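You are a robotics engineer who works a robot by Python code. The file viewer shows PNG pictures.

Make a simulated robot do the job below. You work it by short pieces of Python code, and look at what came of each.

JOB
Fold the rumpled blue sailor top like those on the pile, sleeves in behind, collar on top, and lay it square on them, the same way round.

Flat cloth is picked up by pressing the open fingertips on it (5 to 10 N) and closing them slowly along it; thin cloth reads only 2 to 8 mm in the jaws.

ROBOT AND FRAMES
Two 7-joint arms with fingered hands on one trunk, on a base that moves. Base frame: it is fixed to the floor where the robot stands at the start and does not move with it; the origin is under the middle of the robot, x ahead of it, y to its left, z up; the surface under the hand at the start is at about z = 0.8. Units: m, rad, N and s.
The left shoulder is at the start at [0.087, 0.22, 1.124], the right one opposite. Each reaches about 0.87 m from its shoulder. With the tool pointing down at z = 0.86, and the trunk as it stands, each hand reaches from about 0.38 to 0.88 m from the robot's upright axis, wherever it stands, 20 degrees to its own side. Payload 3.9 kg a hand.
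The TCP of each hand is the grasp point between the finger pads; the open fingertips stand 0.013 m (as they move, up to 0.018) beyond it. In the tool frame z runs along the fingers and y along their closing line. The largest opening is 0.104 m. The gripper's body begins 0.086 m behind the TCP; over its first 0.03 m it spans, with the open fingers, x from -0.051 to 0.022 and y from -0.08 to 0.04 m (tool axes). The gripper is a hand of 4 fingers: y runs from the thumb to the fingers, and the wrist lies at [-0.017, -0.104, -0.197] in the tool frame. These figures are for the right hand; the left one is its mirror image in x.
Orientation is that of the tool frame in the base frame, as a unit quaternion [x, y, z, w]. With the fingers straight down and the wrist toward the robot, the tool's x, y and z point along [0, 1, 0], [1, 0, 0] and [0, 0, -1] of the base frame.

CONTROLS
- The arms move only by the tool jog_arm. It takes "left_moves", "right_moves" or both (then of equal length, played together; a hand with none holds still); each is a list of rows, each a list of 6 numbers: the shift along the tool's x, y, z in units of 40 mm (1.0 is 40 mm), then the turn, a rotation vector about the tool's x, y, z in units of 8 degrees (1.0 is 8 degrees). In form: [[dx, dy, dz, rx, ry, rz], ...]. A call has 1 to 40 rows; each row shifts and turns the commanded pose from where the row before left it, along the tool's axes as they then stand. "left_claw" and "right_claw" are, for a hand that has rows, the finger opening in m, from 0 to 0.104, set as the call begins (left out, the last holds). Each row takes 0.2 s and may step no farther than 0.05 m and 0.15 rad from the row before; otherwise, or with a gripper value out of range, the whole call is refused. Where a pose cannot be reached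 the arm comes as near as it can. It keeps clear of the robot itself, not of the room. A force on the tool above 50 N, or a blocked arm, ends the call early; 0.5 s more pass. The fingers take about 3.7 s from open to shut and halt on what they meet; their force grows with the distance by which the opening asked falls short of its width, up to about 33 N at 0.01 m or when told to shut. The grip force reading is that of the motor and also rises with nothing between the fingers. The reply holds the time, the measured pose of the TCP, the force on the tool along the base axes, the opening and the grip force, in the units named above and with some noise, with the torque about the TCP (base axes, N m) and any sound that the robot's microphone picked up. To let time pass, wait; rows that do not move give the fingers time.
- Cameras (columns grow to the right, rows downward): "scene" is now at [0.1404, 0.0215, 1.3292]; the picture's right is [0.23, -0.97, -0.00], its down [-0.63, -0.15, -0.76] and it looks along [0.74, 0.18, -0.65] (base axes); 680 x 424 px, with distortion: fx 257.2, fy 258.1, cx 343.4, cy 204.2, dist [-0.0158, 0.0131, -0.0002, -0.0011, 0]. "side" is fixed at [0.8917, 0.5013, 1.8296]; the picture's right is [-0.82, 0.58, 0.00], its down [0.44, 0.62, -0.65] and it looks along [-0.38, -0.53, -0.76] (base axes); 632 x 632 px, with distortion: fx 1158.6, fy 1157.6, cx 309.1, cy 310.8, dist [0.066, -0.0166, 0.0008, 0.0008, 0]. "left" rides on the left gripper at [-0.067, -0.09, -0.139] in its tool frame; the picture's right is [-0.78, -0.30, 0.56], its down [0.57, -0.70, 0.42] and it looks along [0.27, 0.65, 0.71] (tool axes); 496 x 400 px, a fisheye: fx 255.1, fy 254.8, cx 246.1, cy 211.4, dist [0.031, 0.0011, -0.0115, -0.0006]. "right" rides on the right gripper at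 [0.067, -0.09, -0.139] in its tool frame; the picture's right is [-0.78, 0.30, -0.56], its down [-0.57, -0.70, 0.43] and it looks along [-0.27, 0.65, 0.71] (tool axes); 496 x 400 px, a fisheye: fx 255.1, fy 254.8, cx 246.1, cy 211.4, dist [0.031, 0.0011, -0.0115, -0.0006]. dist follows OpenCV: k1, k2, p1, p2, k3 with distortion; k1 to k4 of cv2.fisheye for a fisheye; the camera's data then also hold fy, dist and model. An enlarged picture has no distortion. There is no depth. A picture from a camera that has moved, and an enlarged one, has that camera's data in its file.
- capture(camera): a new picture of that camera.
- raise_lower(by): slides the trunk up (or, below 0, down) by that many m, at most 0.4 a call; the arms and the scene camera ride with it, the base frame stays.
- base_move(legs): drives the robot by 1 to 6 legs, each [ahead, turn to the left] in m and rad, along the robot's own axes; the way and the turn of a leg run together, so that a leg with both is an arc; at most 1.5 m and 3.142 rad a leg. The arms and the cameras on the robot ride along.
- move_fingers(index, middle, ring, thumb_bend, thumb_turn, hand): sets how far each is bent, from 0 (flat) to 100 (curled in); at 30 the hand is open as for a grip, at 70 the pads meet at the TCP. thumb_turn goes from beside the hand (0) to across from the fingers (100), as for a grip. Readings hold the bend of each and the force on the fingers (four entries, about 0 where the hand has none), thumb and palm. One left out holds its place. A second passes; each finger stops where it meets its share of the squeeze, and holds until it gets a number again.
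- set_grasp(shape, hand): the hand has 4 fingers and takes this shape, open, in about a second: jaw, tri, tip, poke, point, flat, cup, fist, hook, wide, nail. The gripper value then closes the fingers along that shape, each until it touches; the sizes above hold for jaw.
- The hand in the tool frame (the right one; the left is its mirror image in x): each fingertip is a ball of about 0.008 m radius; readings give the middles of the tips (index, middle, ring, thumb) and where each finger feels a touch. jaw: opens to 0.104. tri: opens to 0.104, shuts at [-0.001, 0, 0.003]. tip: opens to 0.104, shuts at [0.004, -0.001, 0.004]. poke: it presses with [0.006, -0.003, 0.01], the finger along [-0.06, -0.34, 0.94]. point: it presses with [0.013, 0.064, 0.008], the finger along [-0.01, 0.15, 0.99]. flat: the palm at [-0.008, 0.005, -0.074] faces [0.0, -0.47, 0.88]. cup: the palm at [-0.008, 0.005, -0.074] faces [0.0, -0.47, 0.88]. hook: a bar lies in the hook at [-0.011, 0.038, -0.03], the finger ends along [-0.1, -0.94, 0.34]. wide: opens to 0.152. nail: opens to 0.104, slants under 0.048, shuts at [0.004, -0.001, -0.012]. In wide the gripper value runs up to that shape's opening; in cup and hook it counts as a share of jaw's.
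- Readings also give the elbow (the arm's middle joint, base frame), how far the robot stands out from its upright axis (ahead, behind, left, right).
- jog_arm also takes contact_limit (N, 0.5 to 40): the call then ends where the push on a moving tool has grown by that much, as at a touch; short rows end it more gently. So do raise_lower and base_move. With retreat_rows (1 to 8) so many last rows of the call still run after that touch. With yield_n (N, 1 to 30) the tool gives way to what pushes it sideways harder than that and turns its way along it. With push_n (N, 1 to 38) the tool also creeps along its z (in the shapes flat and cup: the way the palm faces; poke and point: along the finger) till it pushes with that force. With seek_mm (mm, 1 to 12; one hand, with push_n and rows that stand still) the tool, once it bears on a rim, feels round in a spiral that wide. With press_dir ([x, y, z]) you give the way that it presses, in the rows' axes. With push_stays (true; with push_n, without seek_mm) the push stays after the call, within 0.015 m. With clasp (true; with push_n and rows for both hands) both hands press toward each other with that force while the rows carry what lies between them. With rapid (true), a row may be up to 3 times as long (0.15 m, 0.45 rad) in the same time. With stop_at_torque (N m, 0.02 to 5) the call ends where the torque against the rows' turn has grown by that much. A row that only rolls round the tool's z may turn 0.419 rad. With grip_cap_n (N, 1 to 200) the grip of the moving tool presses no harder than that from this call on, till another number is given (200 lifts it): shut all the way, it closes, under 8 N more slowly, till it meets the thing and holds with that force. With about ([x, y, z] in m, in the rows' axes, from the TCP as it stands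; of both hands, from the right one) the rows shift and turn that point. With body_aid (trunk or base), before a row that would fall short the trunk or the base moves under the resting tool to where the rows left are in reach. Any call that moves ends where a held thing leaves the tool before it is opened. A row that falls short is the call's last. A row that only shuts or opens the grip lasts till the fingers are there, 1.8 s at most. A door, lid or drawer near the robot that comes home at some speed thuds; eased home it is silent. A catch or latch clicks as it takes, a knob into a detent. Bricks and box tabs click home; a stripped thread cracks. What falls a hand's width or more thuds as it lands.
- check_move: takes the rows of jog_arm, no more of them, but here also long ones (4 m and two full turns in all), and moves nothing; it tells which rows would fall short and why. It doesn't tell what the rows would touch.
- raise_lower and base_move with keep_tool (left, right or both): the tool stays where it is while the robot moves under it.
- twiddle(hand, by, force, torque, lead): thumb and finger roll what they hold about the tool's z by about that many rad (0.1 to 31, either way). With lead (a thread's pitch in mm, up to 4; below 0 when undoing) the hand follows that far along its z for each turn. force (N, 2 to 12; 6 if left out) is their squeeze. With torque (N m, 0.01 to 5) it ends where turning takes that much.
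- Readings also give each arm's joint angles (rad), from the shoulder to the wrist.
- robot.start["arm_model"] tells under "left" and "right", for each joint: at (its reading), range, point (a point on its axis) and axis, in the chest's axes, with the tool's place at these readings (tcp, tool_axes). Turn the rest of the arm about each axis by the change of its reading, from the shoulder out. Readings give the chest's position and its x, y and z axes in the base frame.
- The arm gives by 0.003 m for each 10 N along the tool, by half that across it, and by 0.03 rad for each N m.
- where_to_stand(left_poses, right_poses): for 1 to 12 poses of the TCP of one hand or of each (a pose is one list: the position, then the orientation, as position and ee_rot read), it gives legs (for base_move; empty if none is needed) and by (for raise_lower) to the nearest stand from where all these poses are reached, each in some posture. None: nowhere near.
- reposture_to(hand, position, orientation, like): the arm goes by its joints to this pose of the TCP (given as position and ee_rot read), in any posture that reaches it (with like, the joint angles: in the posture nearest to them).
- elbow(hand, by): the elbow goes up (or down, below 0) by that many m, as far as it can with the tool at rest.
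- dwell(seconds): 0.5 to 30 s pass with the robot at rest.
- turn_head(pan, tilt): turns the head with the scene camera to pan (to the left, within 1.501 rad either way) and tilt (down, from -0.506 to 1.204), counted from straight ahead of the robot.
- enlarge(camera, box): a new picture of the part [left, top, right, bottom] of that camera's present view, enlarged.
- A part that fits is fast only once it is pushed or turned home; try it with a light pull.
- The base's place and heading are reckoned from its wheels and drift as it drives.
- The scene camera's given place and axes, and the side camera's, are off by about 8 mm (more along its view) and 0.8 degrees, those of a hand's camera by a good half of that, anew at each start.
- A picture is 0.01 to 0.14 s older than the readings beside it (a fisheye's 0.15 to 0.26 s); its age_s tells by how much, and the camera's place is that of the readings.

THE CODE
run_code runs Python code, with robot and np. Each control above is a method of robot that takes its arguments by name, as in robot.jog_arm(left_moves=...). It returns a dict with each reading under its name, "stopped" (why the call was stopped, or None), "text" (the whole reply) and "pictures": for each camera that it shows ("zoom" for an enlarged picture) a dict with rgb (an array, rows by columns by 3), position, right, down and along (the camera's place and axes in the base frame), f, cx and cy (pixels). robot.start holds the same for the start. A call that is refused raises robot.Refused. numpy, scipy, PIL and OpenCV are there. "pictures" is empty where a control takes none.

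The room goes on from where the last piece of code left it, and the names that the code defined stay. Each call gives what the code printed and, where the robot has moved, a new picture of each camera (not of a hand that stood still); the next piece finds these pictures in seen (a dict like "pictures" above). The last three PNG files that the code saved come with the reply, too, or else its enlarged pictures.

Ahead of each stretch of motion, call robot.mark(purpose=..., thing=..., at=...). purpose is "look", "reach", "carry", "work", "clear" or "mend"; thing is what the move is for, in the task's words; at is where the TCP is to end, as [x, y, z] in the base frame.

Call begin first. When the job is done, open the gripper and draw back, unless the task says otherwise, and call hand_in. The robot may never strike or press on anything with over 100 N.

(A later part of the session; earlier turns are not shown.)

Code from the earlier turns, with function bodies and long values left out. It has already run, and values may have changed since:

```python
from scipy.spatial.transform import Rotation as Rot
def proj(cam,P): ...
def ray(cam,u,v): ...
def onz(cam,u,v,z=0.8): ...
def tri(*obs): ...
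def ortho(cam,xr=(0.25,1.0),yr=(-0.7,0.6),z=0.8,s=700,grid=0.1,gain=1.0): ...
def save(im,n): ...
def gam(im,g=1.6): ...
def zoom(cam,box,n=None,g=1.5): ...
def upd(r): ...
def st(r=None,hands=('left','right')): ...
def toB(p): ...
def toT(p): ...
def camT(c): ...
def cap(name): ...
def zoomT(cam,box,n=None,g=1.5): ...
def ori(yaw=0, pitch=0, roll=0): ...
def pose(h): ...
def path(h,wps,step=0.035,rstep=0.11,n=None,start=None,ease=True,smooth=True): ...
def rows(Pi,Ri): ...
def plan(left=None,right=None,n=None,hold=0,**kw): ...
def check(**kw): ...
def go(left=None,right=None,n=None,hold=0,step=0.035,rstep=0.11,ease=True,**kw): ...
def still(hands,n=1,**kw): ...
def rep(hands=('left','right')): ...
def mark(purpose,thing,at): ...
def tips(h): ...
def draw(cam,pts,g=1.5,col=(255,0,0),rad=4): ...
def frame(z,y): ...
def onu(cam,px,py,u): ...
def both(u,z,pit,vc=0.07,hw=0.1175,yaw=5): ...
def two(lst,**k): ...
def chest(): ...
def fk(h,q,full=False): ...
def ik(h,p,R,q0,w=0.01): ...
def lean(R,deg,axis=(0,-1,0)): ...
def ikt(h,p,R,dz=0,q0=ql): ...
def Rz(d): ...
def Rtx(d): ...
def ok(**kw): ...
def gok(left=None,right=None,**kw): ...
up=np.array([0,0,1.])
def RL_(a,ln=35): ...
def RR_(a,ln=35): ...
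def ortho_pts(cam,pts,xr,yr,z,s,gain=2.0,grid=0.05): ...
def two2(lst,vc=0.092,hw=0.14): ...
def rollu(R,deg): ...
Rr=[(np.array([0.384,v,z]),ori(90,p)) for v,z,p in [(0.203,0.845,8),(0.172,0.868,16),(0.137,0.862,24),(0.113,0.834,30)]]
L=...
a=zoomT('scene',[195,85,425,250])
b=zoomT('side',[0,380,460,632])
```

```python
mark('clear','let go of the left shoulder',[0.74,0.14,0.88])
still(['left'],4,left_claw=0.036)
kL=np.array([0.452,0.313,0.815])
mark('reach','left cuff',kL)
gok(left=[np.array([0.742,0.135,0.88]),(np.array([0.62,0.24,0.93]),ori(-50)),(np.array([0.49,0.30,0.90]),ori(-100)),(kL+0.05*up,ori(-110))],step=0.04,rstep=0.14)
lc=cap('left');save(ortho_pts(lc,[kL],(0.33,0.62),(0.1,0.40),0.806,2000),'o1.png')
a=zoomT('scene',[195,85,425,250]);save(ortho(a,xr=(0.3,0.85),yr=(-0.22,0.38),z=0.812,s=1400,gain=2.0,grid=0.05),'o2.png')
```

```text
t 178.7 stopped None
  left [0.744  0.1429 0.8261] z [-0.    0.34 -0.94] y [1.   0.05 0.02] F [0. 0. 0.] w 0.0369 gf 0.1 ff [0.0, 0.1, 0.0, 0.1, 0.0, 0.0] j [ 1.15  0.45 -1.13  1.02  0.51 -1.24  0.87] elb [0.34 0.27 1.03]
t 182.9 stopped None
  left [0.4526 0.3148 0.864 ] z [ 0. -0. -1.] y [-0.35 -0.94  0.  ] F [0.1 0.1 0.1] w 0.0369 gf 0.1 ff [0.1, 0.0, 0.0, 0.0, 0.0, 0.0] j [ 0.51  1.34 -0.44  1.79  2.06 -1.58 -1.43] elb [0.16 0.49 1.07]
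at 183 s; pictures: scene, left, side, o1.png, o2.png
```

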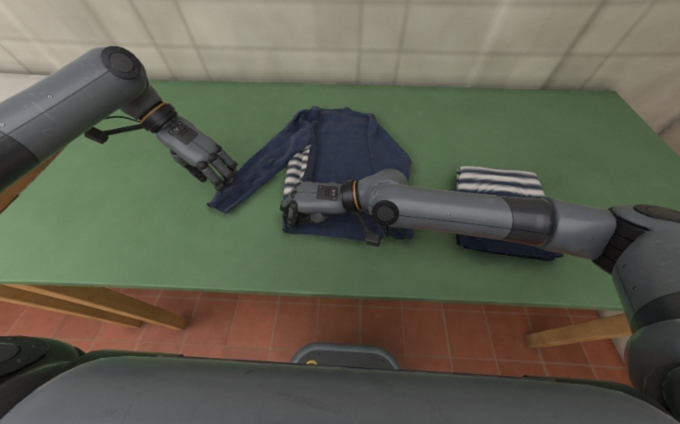

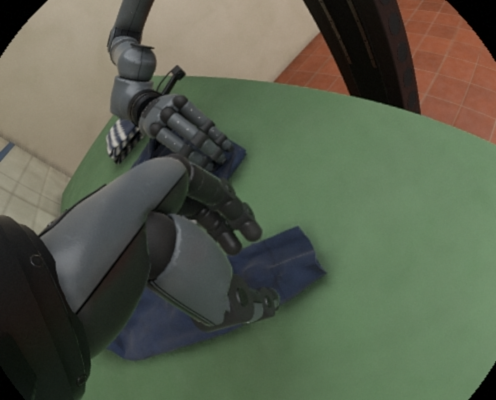

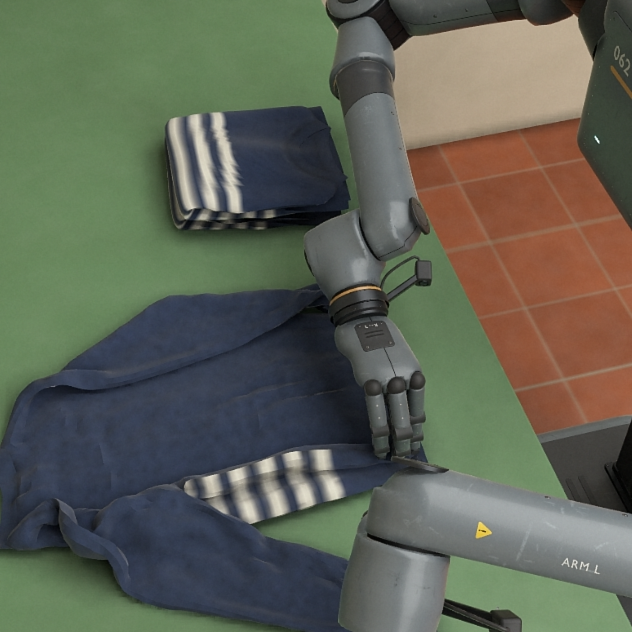

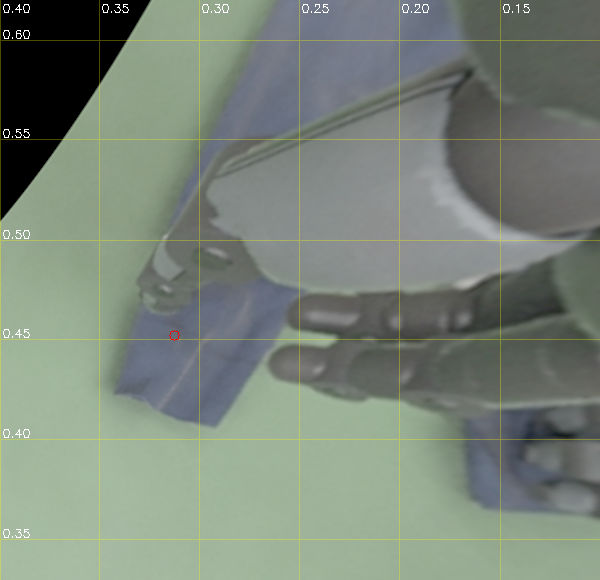

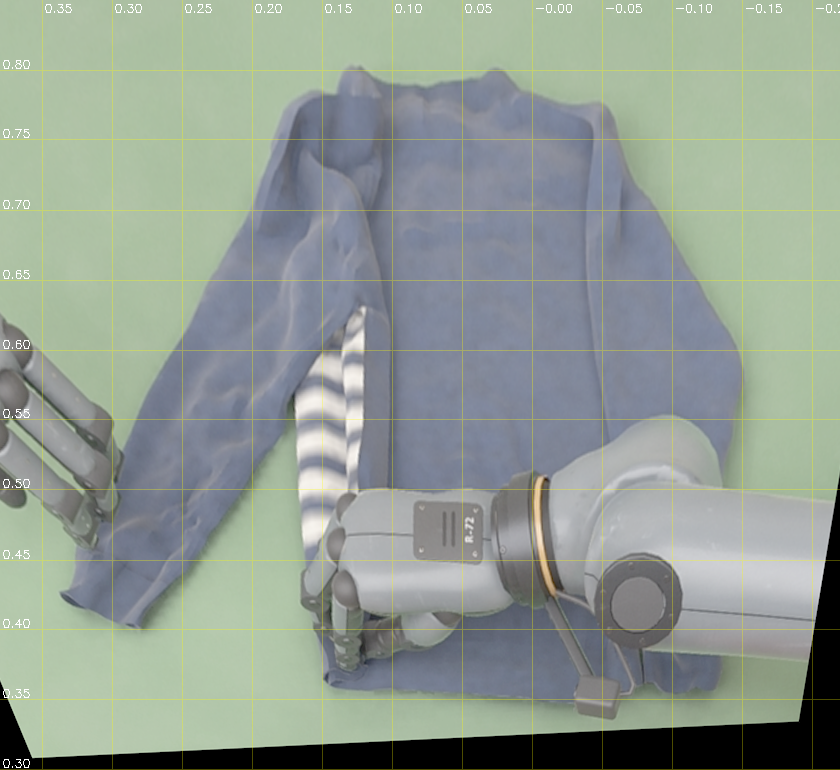

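```python
kL=np.array([0.452,0.320,0.816])
mark('reach','left cuff',kL)
gok(left=[(kL,ori(-108))],step=0.02)
still(['left'],5,push_n=5)
still(['left'],13,push_n=5,left_claw=0.0)
mark('work','fold the left sleeve onto the back',[0.40,0.06,0.835])
gok(left=[(np.array([0.456,0.31,0.86]),ori(-108)),(np.array([0.48,0.265,0.93]),ori(-104)),(np.array([0.51,0.17,1.0]),ori(-95))],step=0.03)
```

```text
t 184.2 stopped None
  left [0.4523 0.3201 0.8166] z [-0.  0. -1.] y [-0.31 -0.95 -0.  ] F [0.1 0.1 0.2] w 0.0369 gf 0.0 ff [0.0, 0.0, 0.0, 0.0, 0.0, 0.1] j [ 0.46  1.3  -0.47  1.76  1.99 -1.51 -1.46] elb [0.16 0.49 1.05]
t 185.6 stopped None
  left [0.4518 0.3197 0.8131] z [ 0.  0. -1.] y [-0.31 -0.95  0.  ] F [-0.4  0.3  6.9] w 0.0348 gf 0.2 ff [0.0, 0.0, 0.1, 0.0, 0.0, 0.1] j [ 0.45  1.29 -0.48  1.75  1.99 -1.5  -1.47] elb [0.16 0.49 1.05]
t 190.0 stopped None
  left [0.452  0.3195 0.8129] z [ 0.  0. -1.] y [-0.31 -0.95 -0.  ] F [-0.9 -1.1  5.6] w 0.0 gf 32.8 ff [0.0, 0.0, 0.0, 0.1, 0.0, 0.0] j [ 0.45  1.29 -0.48  1.75  1.98 -1.5  -1.47] elb [0.16 0.49 1.05]
t 192.6 stopped None
  left [0.5112 0.1704 0.9968] z [-0.    0.01 -1.  ] y [-0.08 -1.   -0.01] F [-0.   0.3 -0.1] w 0.0 gf 32.9 ff [0.0, 0.0, 0.0, 0.1, 0.0, 0.0] j [ 0.93  1.13 -0.5   1.82  1.97 -1.54 -0.77] elb [0.25 0.44 1.08]
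at 193 s; pictures: scene, left, side
```

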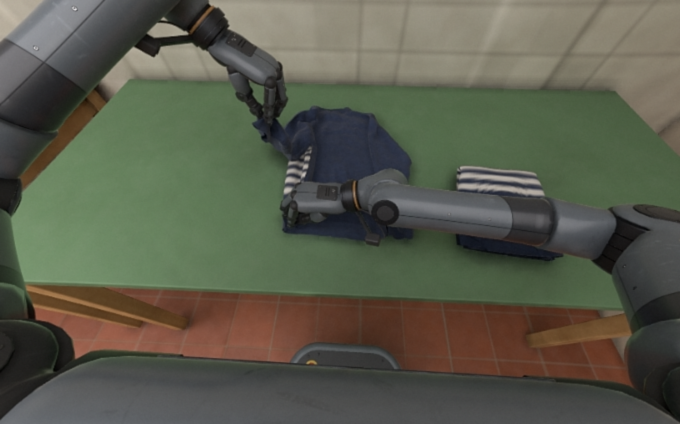

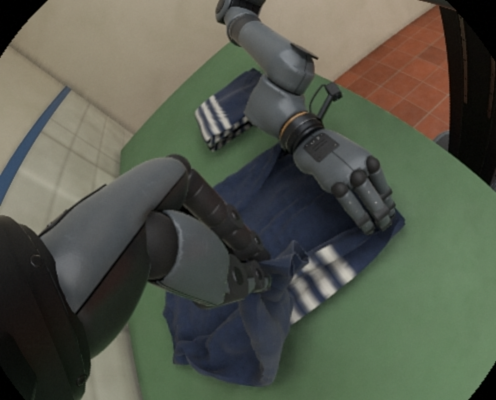

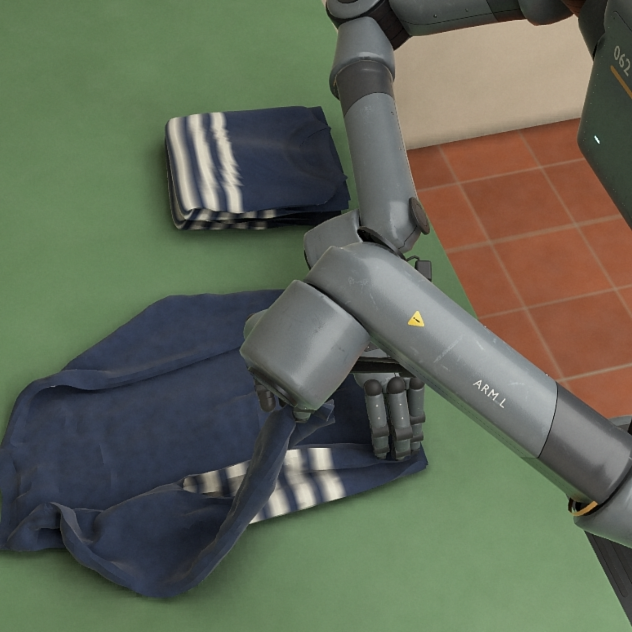

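```python
gok(left=[(np.array([0.53,0.08,1.025]),ori(-88)),(np.array([0.535,-0.005,1.0]),ori(-80))],step=0.025)
b=zoomT('side',[0,332,400,632],'z1.png',g=2.0)
a=zoomT('scene',[240,70,420,220],'z2.png',g=2.0)
```

```text
t 194.8 stopped None
  left [ 0.5353 -0.0049  1.0009] z [-0.01 -0.   -1.  ] y [ 0.17 -0.98  0.  ] F [ 0.2  0.2 -0.2] w 0.0 gf 33.0 ff [0.0, 0.0, 0.0, 0.0, 0.1, 0.0] j [ 1.18  0.81 -0.77  1.81  1.62 -1.32 -0.23] elb [0.32 0.36 1.08]
at 195 s; pictures: scene, left, side, z1.png, z2.png
```

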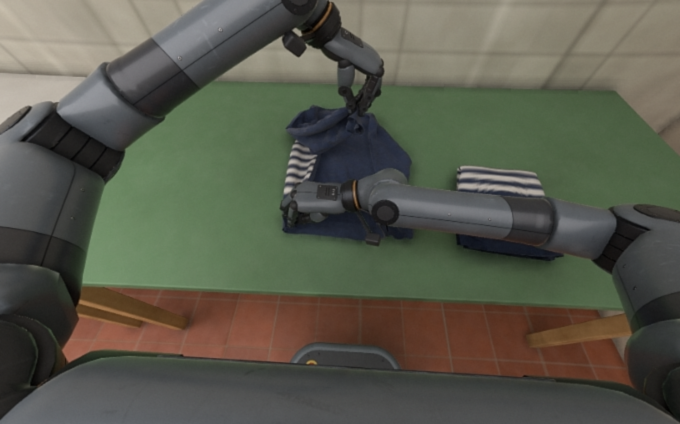

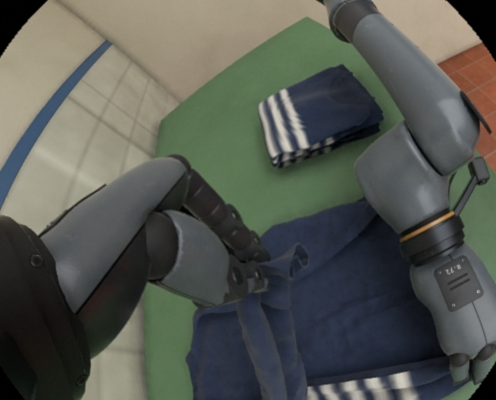

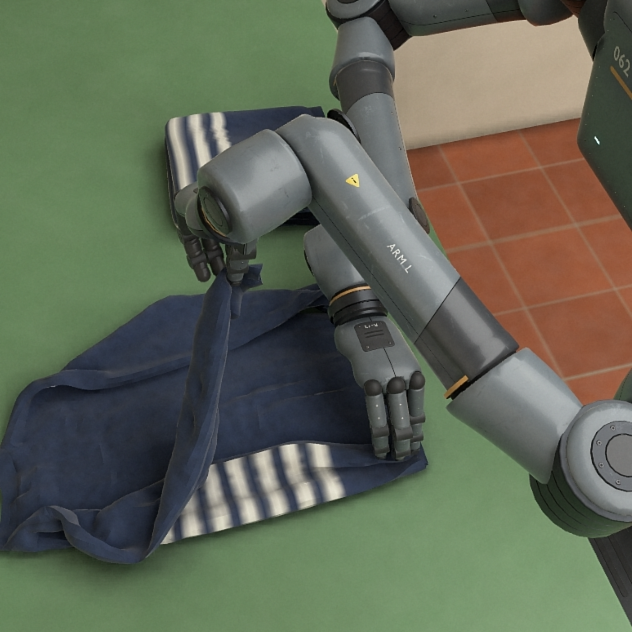

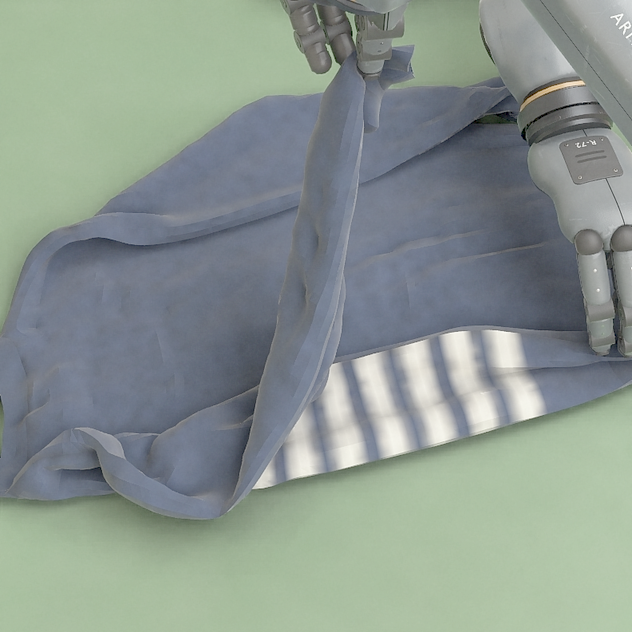

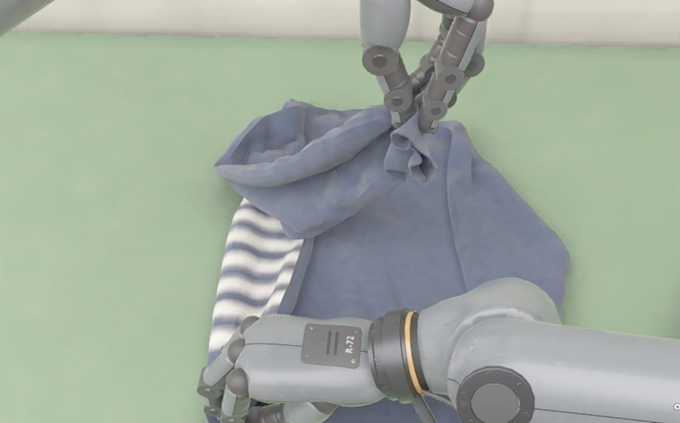

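```python
mark('clear','let go of the left hem corner',[0.385,0.10,0.87])
gok(right=[(np.array([0.385,0.122,0.832]),ori(90,35))],n=2,hold=3,right_claw=0.026)
gok(right=[(np.array([0.385,0.085,0.872]),ori(90,30)),(np.array([0.44,-0.12,0.93]),ori(75,15)),(np.array([0.56,-0.24,0.96]),ori(65,5))],step=0.04)
mark('work','lay the left sleeve down the back',[0.40,0.055,0.84])
gok(left=[(np.array([0.47,0.01,0.945]),ori(-80)),(np.array([0.42,0.035,0.885]),ori(-80)),(np.array([0.40,0.055,0.845]),ori(-80))],step=0.025)
b=zoomT('side',[0,272,460,632],'z1.png',g=2.0)
a=zoomT('scene',[240,85,425,250]);save(ortho(a,xr=(0.3,0.85),yr=(-0.22,0.28),z=0.812,s=1400,gain=2.0,grid=0.05),'o2.png')
```

```text
t 196.2 stopped None
  right [0.3847 0.1228 0.8317] z [-0.    0.58 -0.82] y [0.01 0.82 0.58] F [-0.5  0.  -0.1] w 0.0268 gf 0.0 ff [0.1, 0.1, 0.0, 0.0, 0.0, 0.1] j [ 0.86  0.86 -1.23  2.13  1.66 -0.3  -0.62] elb [ 0.27 -0.39  1.  ]
t 199.2 stopped None
  right [ 0.5611 -0.2399  0.9607] z [ 0.04  0.08 -1.  ] y [0.41 0.91 0.09] F [-0.1 -0.   0. ] w 0.0273 gf 0.0 ff [0.0, 0.0, 0.1, 0.0, 0.1, 0.0] j [ 1.04  1.45 -0.88  1.81  2.07 -1.01 -0.65] elb [ 0.19 -0.48  1.15]
t 201.8 stopped None
  left [0.3997 0.0548 0.8448] z [-0. -0. -1.] y [ 0.17 -0.98  0.  ] F [-0.2  0.  -0.3] w 0.0 gf 33.2 ff [0.0, 0.1, 0.0, 0.0, 0.0, 0.0] j [ 0.66  1.14 -0.84  2.37  1.34 -1.01 -0.16] elb [0.21 0.46 1.03]
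at 202 s; pictures: scene, right, left, side, z1.png, o2.png
```

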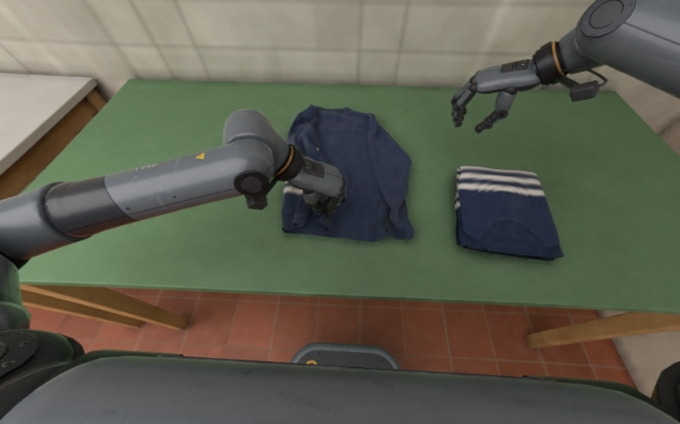

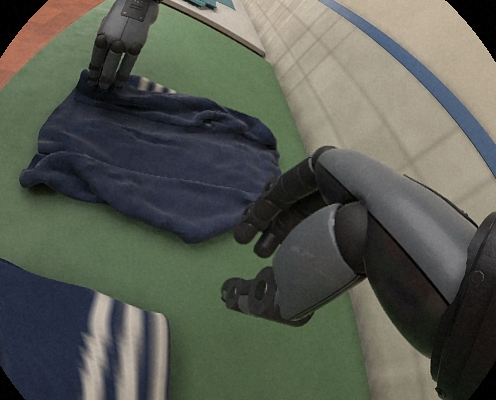

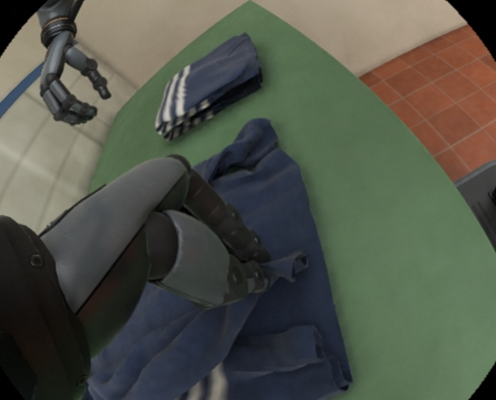

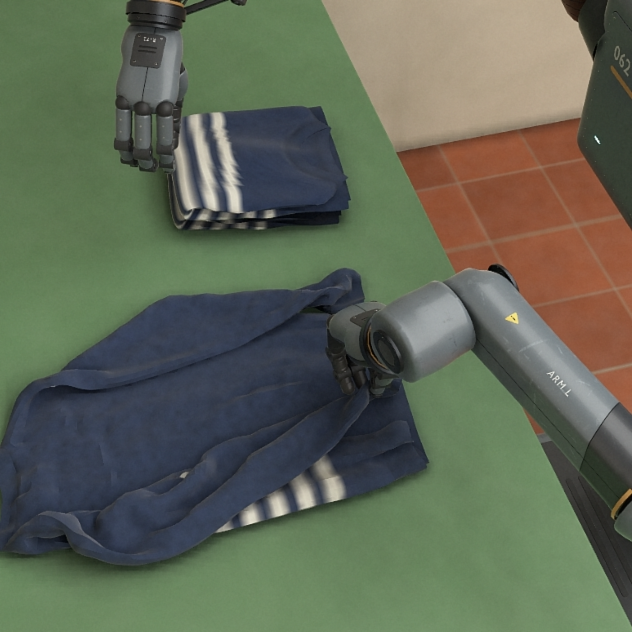

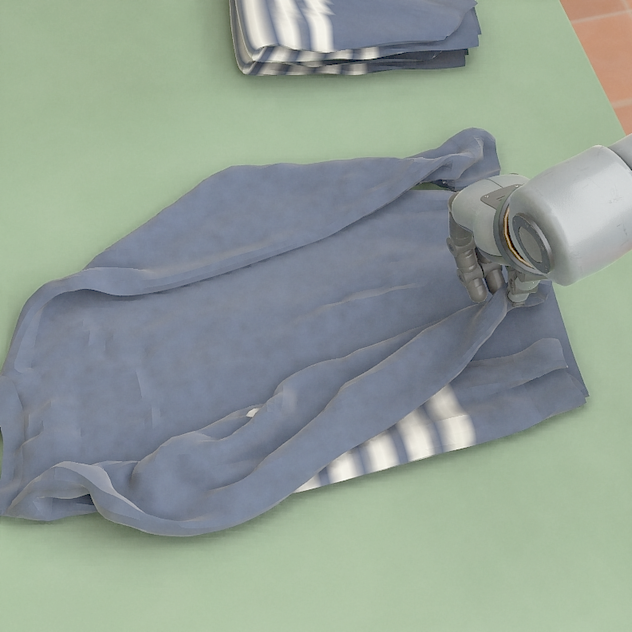

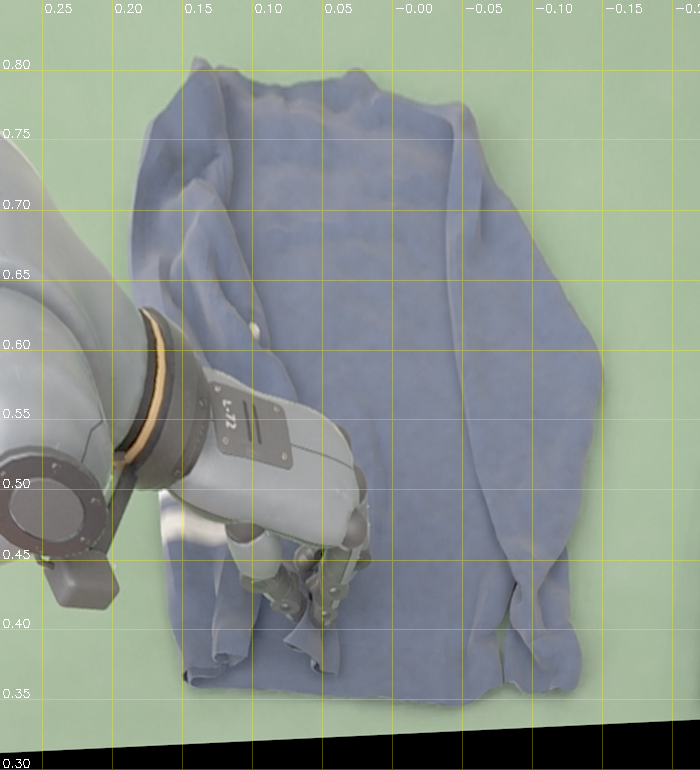

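```python
gok(left=[(np.array([0.402,0.068,0.828]),ori(-82))],n=3)
mark('clear','let go of the left cuff',[0.41,0.07,0.88])
still(['left'],4,left_claw=0.036)
bL=np.array([0.675,0.182,0.82])
mark('reach','upper edge of the left sleeve',bL)
gok(left=[np.array([0.408,0.07,0.88]),(np.array([0.55,0.14,0.915]),ori(-85)),(bL+0.06*up,ori(-88))],step=0.04)
lc=cap('left');save(ortho_pts(lc,[bL],(0.5,0.85),(0.0,0.30),0.815,1800),'o1.png')
b=zoomT('side',[0,272,460,632],'z1.png',g=2.0)
a=zoomT('scene',[240,85,425,250]);save(ortho(a,xr=(0.3,0.85),yr=(-0.22,0.28),z=0.812,s=1400,gain=2.0,grid=0.05),'o2.png')
```

```text
t 202.9 stopped None
  left [0.402  0.0676 0.8284] z [ 0. -0. -1.] y [ 0.14 -0.99  0.  ] F [-0.2  0.2 -0.3] w 0.0 gf 33.0 ff [0.0, 0.0, 0.1, 0.1, 0.0, 0.1] j [ 0.63  1.16 -0.85  2.35  1.36 -0.98 -0.26] elb [0.2  0.46 1.03]
t 204.5 stopped None
  left [0.4024 0.0675 0.8285] z [ 0. -0. -1.] y [ 0.14 -0.99  0.  ] F [-0.1  0.2 -0.4] w 0.0369 gf 0.1 ff [0.0, 0.1, 0.1, 0.0, 0.0, 0.1] j [ 0.63  1.16 -0.85  2.34  1.36 -0.98 -0.26] elb [0.2  0.46 1.03]
t 207.3 stopped None
  left [0.6749 0.1812 0.8796] z [-0.01  0.01 -1.  ] y [ 0.03 -1.   -0.01] F [-0.  -0.2  0. ] w 0.0369 gf 0.0 ff [0.0, 0.0, 0.0, 0.1, 0.0, 0.1] j [ 1.21  0.66 -0.77  0.84  1.75 -1.48 -1.2 ] elb [0.34 0.32 1.08]
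at 207 s; pictures: scene, left, side, o1.png, z1.png, o2.png
```

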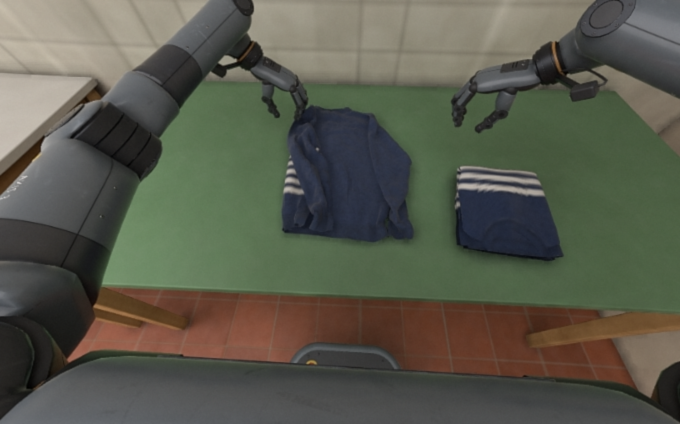

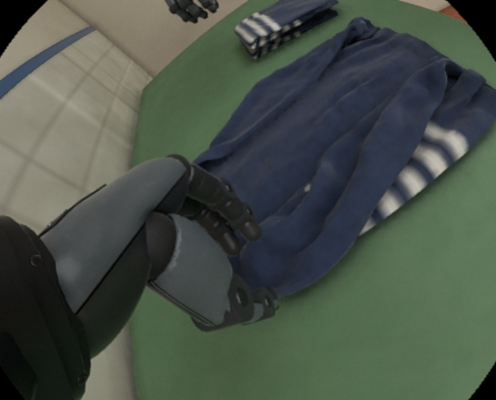

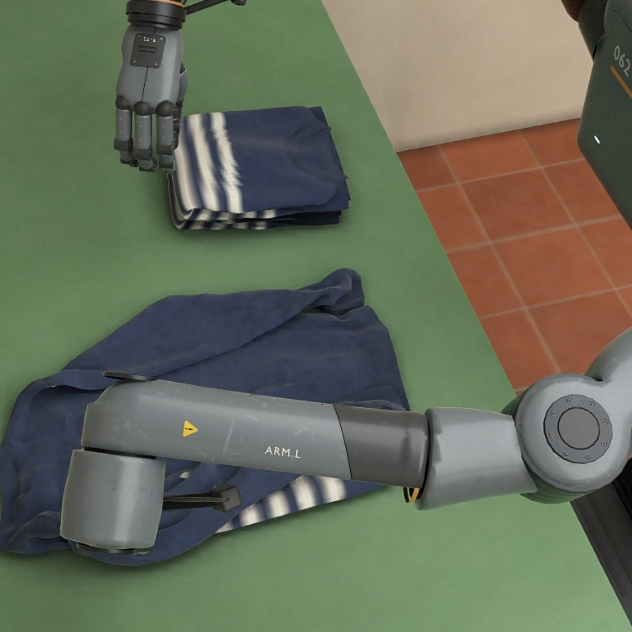

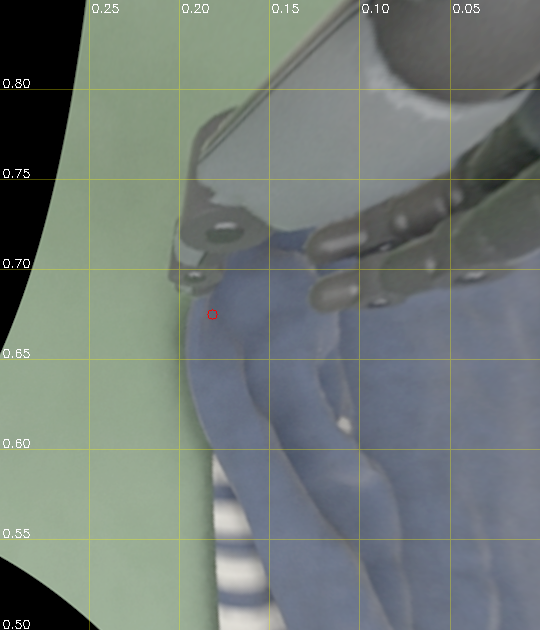

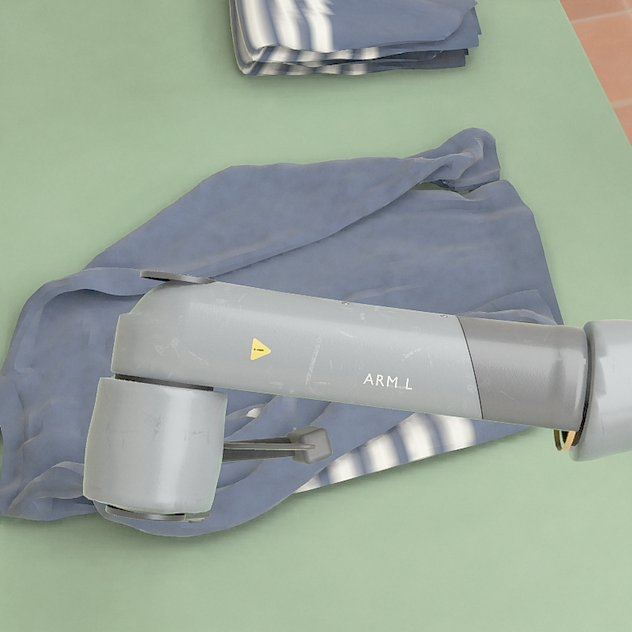

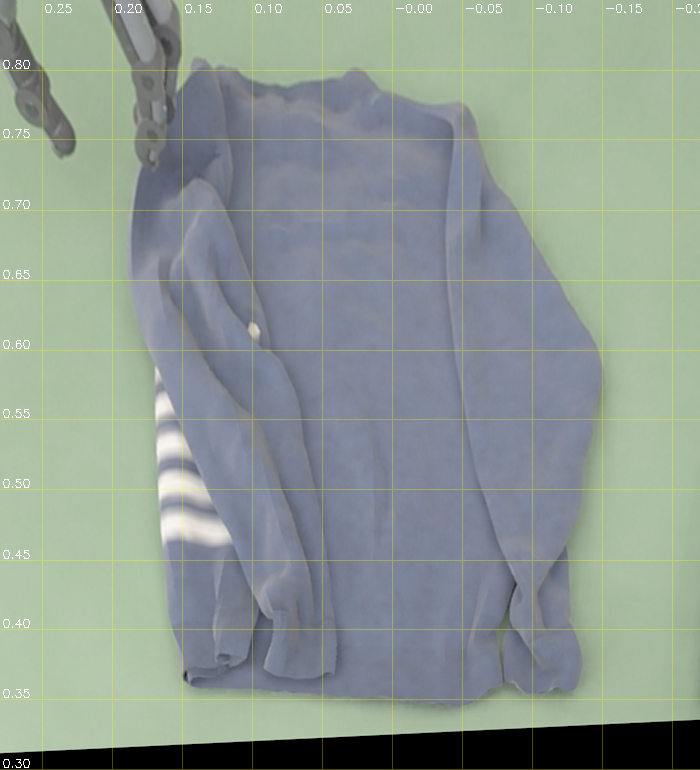

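```python
sd=cap('side');sc=cap('scene')
for z in (0.805,0.82,0.835): print(z,onz(sd,135-7,565-14,z).round(3),onz(sc,288,140,z).round(3))
bL=np.array([0.668,0.184,0.819])
mark('reach','upper edge of the left sleeve',bL)
gok(left=[(bL,ori(-88))],step=0.02)
still(['left'],2,left_claw=0.0)
mark('work','turn the upper sleeve in onto the back',[0.665,0.11,0.84])
gok(left=[np.array([0.668,0.178,0.85]),np.array([0.667,0.145,0.868]),np.array([0.665,0.108,0.845])],step=0.015)
b=zoomT('side',[0,272,460,632],'z1.png',g=2.0)
a=zoomT('scene',[240,85,425,250]);save(ortho(a,xr=(0.3,0.85),yr=(-0.22,0.28),z=0.812,s=1400,gain=2.0,grid=0.05),'o2.png')
```

```text
0.805 [0.685 0.186 0.805] [0.653 0.186 0.805]
0.82 [0.684 0.195 0.82 ] [0.636 0.181 0.82 ]
0.835 [0.684 0.203 0.835] [0.62  0.175 0.835]
t 208.5 stopped None
  left [0.6687 0.184  0.8191] z [ 0. -0. -1.] y [ 0.04 -1.    0.  ] F [-0.1 -0.   0.2] w 0.0369 gf 0.0 ff [0.1, 0.0, 0.0, 0.0, 0.1, 0.0] j [ 1.12  0.63 -0.77  0.84  1.72 -1.4  -1.27] elb [0.33 0.32 1.05]
t 211.1 stopped None
  left [0.6686 0.1842 0.8196] z [ 0. -0. -1.] y [ 0.04 -1.    0.  ] F [-0.2 -0.1 -0.1] w 0.0 gf 33.4 ff [0.0, 0.0, 0.1, 0.0, 0.0, 0.0] j [ 1.12  0.63 -0.77  0.84  1.72 -1.4  -1.27] elb [0.33 0.32 1.05]
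t 213.2 stopped None
  left [0.6647 0.1081 0.8442] z [ 0.  0. -1.] y [ 0.04 -1.   -0.  ] F [-0.   0.3 -0.3] w 0.0 gf 33.2 ff [0.0, 0.0, 0.0, 0.0, 0.0, 0.0] j [ 1.15  0.59 -0.8   0.98  1.7  -1.35 -1.08] elb [0.34 0.31 1.05]
at 213 s; pictures: scene, left, side, z1.png, o2.png
```

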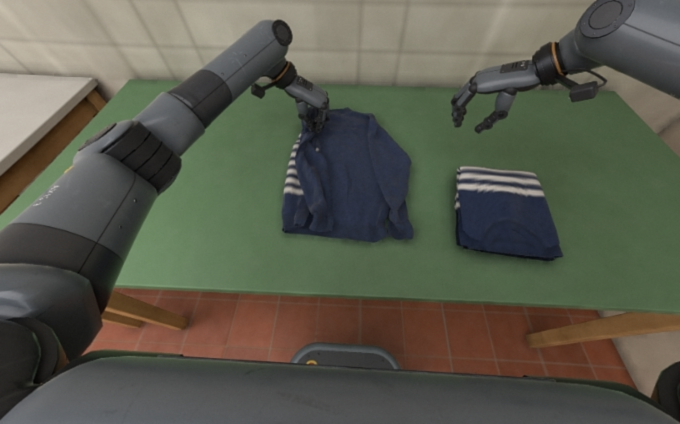

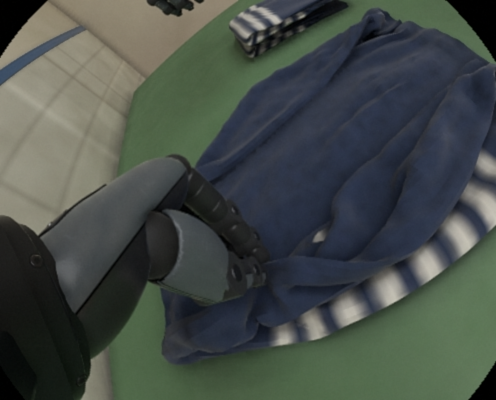

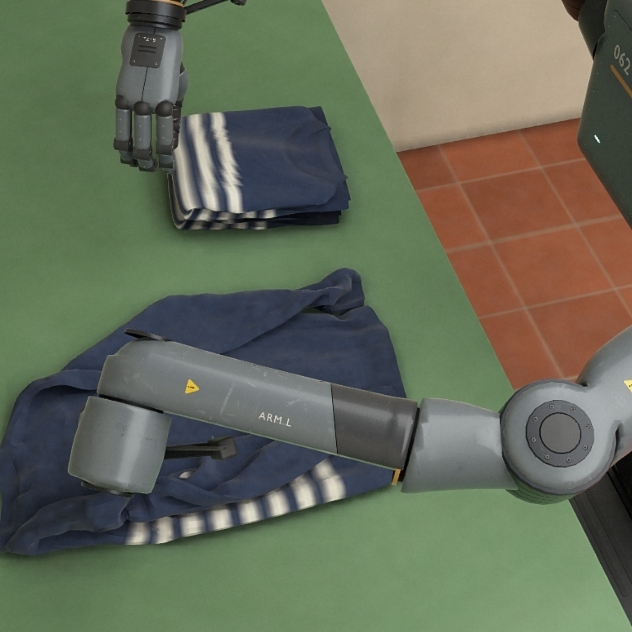

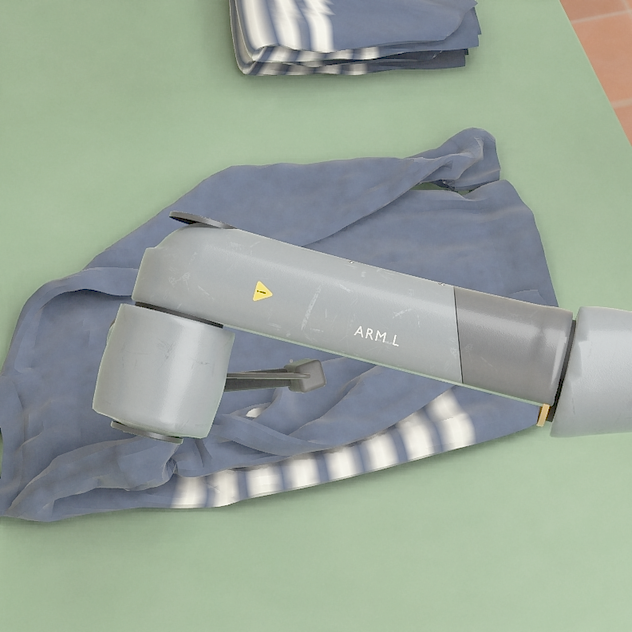

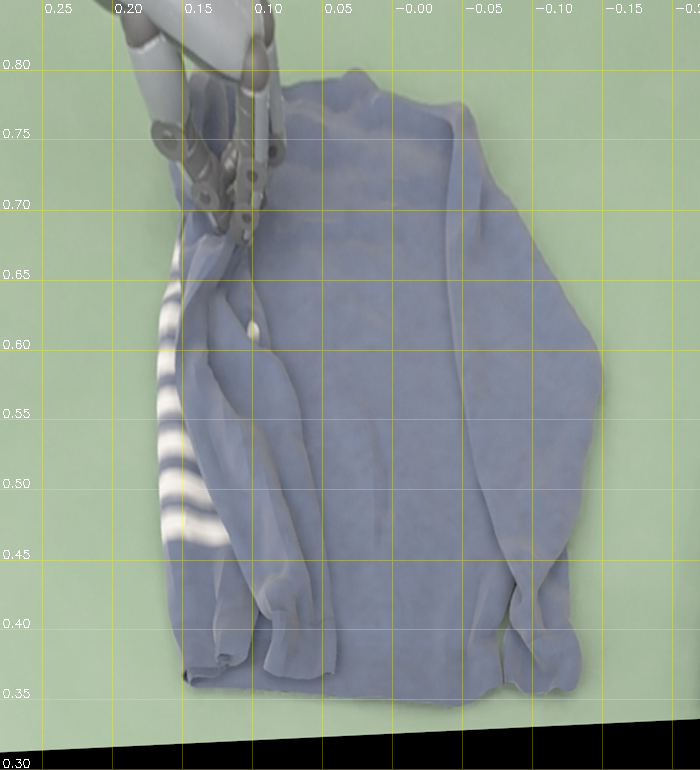

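```python
gok(left=[np.array([0.662,0.09,0.834])],n=3)
mark('clear','let go of the left sleeve',[0.65,0.09,0.89])
still(['left'],4,left_claw=0.032)
mark('reach','right hem corner of the top',[0.385,-0.075,0.82])
gok(left=[np.array([0.658,0.09,0.885]),(np.array([0.52,0.04,0.92]),ori(-90)),(np.array([0.40,-0.03,0.905]),ori(-90))],step=0.04)
c=zoomT('right',[10,110,250,260],'z1.png',g=2.2)
b=zoomT('side',[0,230,400,470],'z2.png',g=2.2)
d=zoomT('left',[170,110,390,330],'z3.png',g=2.2)
```

```text
t 214.4 stopped None
  left [0.6621 0.0901 0.8342] z [ 0.  0. -1.] y [ 0.04 -1.   -0.  ] F [-0.1  0.2 -0.1] w 0.0 gf 33.4 ff [0.0, 0.0, 0.0, 0.0, 0.0, 0.1] j [ 1.14  0.56 -0.82  0.98  1.68 -1.32 -1.06] elb [0.34 0.3  1.05]
t 215.9 stopped None
  left [0.6621 0.0907 0.8342] z [ 0.  0. -1.] y [ 0.04 -1.   -0.  ] F [-0.1  0.1 -0.1] w 0.0338 gf 0.1 ff [0.1, 0.1, 0.0, 0.0, 0.0, 0.0] j [ 1.14  0.56 -0.82  0.98  1.68 -1.32 -1.06] elb [0.34 0.3  1.05]
t 218.7 stopped None
  left [ 0.3997 -0.0298  0.905 ] z [-0.  0. -1.] y [ 0. -1. -0.] F [ 0.1 -0.1 -0.2] w 0.0338 gf 0.1 ff [0.0, 0.0, 0.1, 0.1, 0.1, 0.0] j [ 0.94  0.89 -0.89  2.26  1.44 -1.17 -0.14] elb [0.28 0.39 1.03]
at 219 s; pictures: scene, left, side, z1.png, z2.png, z3.png
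```

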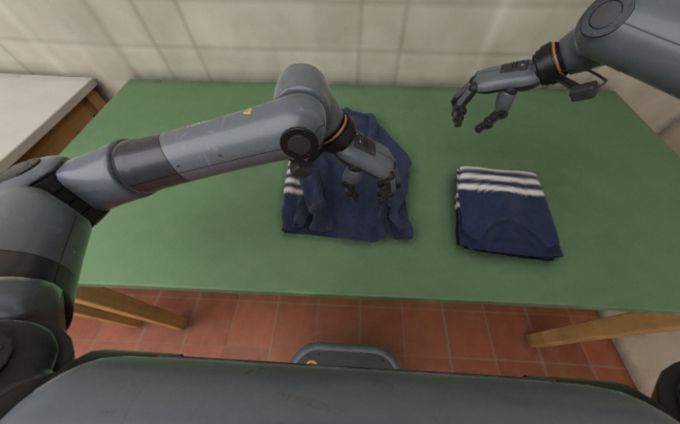

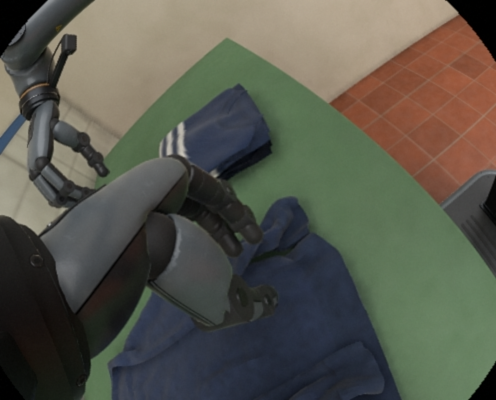

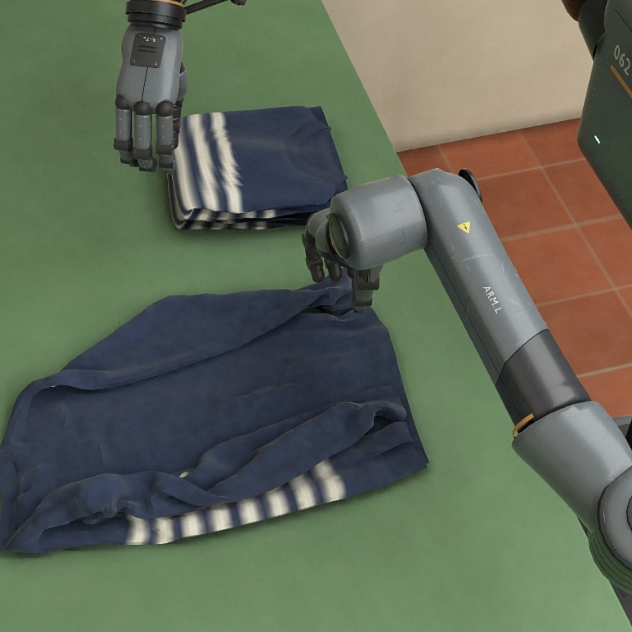

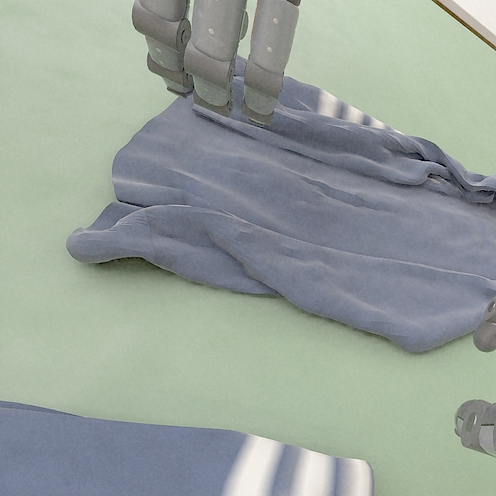

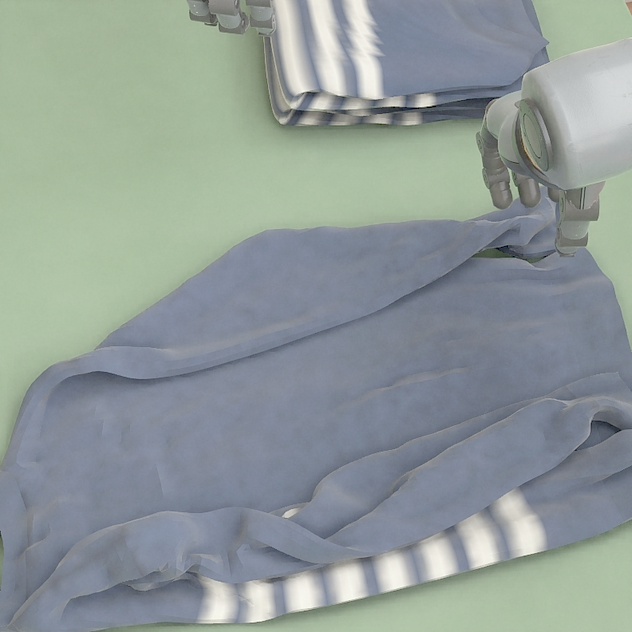

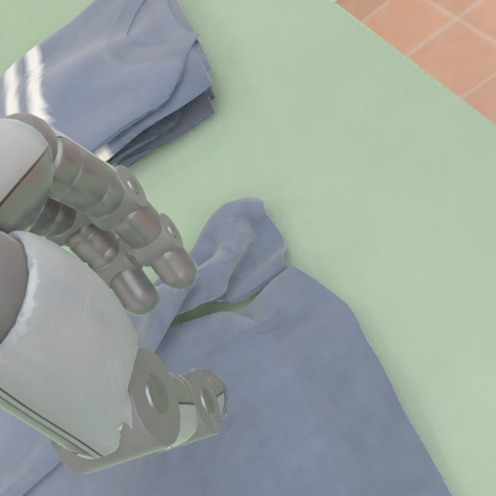

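```python
lc=cap('left');rc=cap('right')
hR=np.array([0.387,-0.095,0.82]);bR=np.array([0.60,-0.138,0.82])
save(ortho_pts(lc,[hR],(0.3,0.55),(-0.2,0.1),0.808,2000),'o1.png')
save(ortho_pts(rc,[hR,bR],(0.3,0.85),(-0.22,0.2),0.808,1400),'o2.png')
```

```text
at 219 s; pictures: o1.png, o2.png
```

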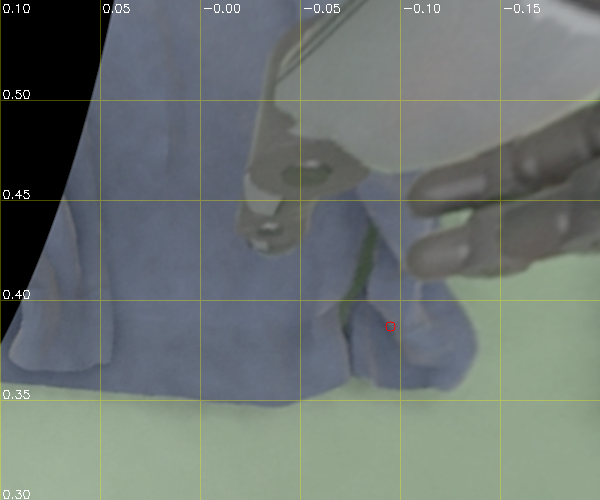

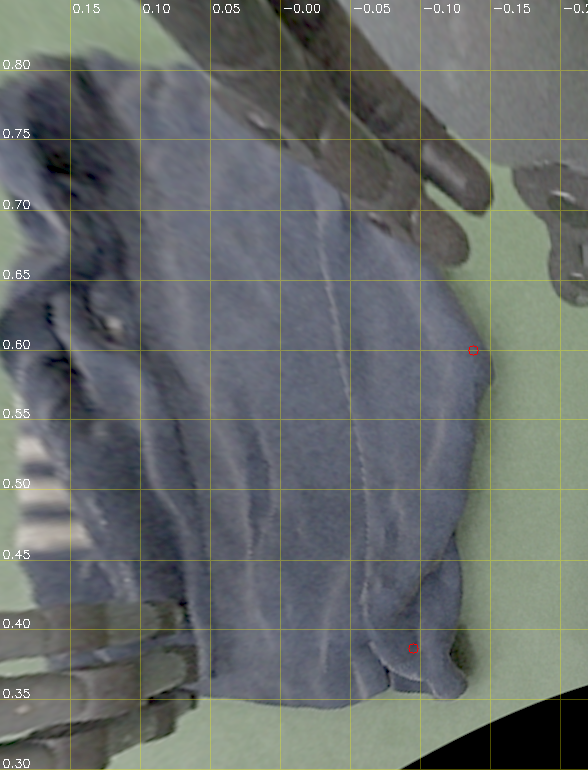

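```python
hR=np.array([0.384,-0.098,0.818]);bR=np.array([0.607,-0.130,0.823])
mark('reach','right hem corner, cuff and sleeve',hR)
gok(left=[(hR+0.05*up,ori(-90)),hR],right=[(bR+0.05*up,ori(100)),bR],step=0.025,left_claw=0.08,right_claw=0.036)
still(['left','right'],5,push_n=5)
c=zoomT('left',[170,130,390,350],'z1.png',g=2.2)
pl,_=pose('left');pr,_=pose('right')
go(left=[pl+[0,0.025,0]],right=[pr],n=14,ease=False,hold=6,push_n=5,left_claw=0.0,right_claw=0.0)
c=zoomT('left',[170,130,390,350],'z2.png',g=2.2)
```

```text
t 221.1 stopped None
  left [ 0.3834 -0.0985  0.8186] z [ 0.01 -0.   -1.  ] y [-0. -1.  0.] F [-0.1 -0.   0.1] w 0.0783 gf 0.0 ff [0.0, 0.1, 0.0, 0.1, 0.0, 0.0] j [ 0.9   0.66 -1.14  2.12  1.13 -1.05 -0.06] elb [0.29 0.34 0.99]
  right [ 0.6072 -0.1312  0.8221] z [-0. -0. -1.] y [-0.17  0.99 -0.  ] F [-0.3  0.1  0.2] w 0.0356 gf 0.0 ff [0.0, 0.0, 0.1, 0.0, 0.0, 0.0] j [ 1.15  0.79 -1.04  1.21  1.96 -1.3  -1.23] elb [ 0.32 -0.36  1.07]
t 222.6 stopped None
  left [ 0.3842 -0.0983  0.81  ] z [ 0.01 -0.   -1.  ] y [ 0. -1.  0.] F [-0.4  0.5  4.6] w 0.078 gf 0.0 ff [0.0, 1.8, 0.0, 0.0, 0.0, 0.0] j [ 0.89  0.66 -1.15  2.11  1.11 -1.04 -0.07] elb [0.29 0.34 0.98]
  right [ 0.6069 -0.1304  0.8175] z [-0.  0. -1.] y [-0.17  0.99  0.  ] F [-0.2 -0.3  4. ] w 0.0359 gf 0.1 ff [0.0, 0.0, 0.0, 0.1, 0.1, 0.0] j [ 1.14  0.78 -1.04  1.2   1.96 -1.3  -1.24] elb [ 0.32 -0.36  1.06]
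t 227.0 stopped None
  left [ 0.3841 -0.0731  0.8109] z [ 0.01 -0.   -1.  ] y [ 0. -1.  0.] F [0.8 1.  5. ] w 0.0 gf 32.4 ff [0.0, 0.6, 0.0, 0.0, 0.0, 0.0] j [ 0.86  0.74 -1.13  2.16  1.14 -1.03 -0.1 ] elb [0.28 0.36 0.99]
  right [ 0.6068 -0.1292  0.8182] z [-0.  0. -1.] y [-0.17  0.99  0.  ] F [-1.5  1.7  4.9] w 0.0 gf 32.8 ff [0.0, 0.1, 0.0, 0.1, 0.1, 0.1] j [ 1.14  0.78 -1.04  1.2   1.96 -1.3  -1.24] elb [ 0.32 -0.36  1.06]
at 227 s; pictures: scene, right, left, side, z1.png, z2.png
```

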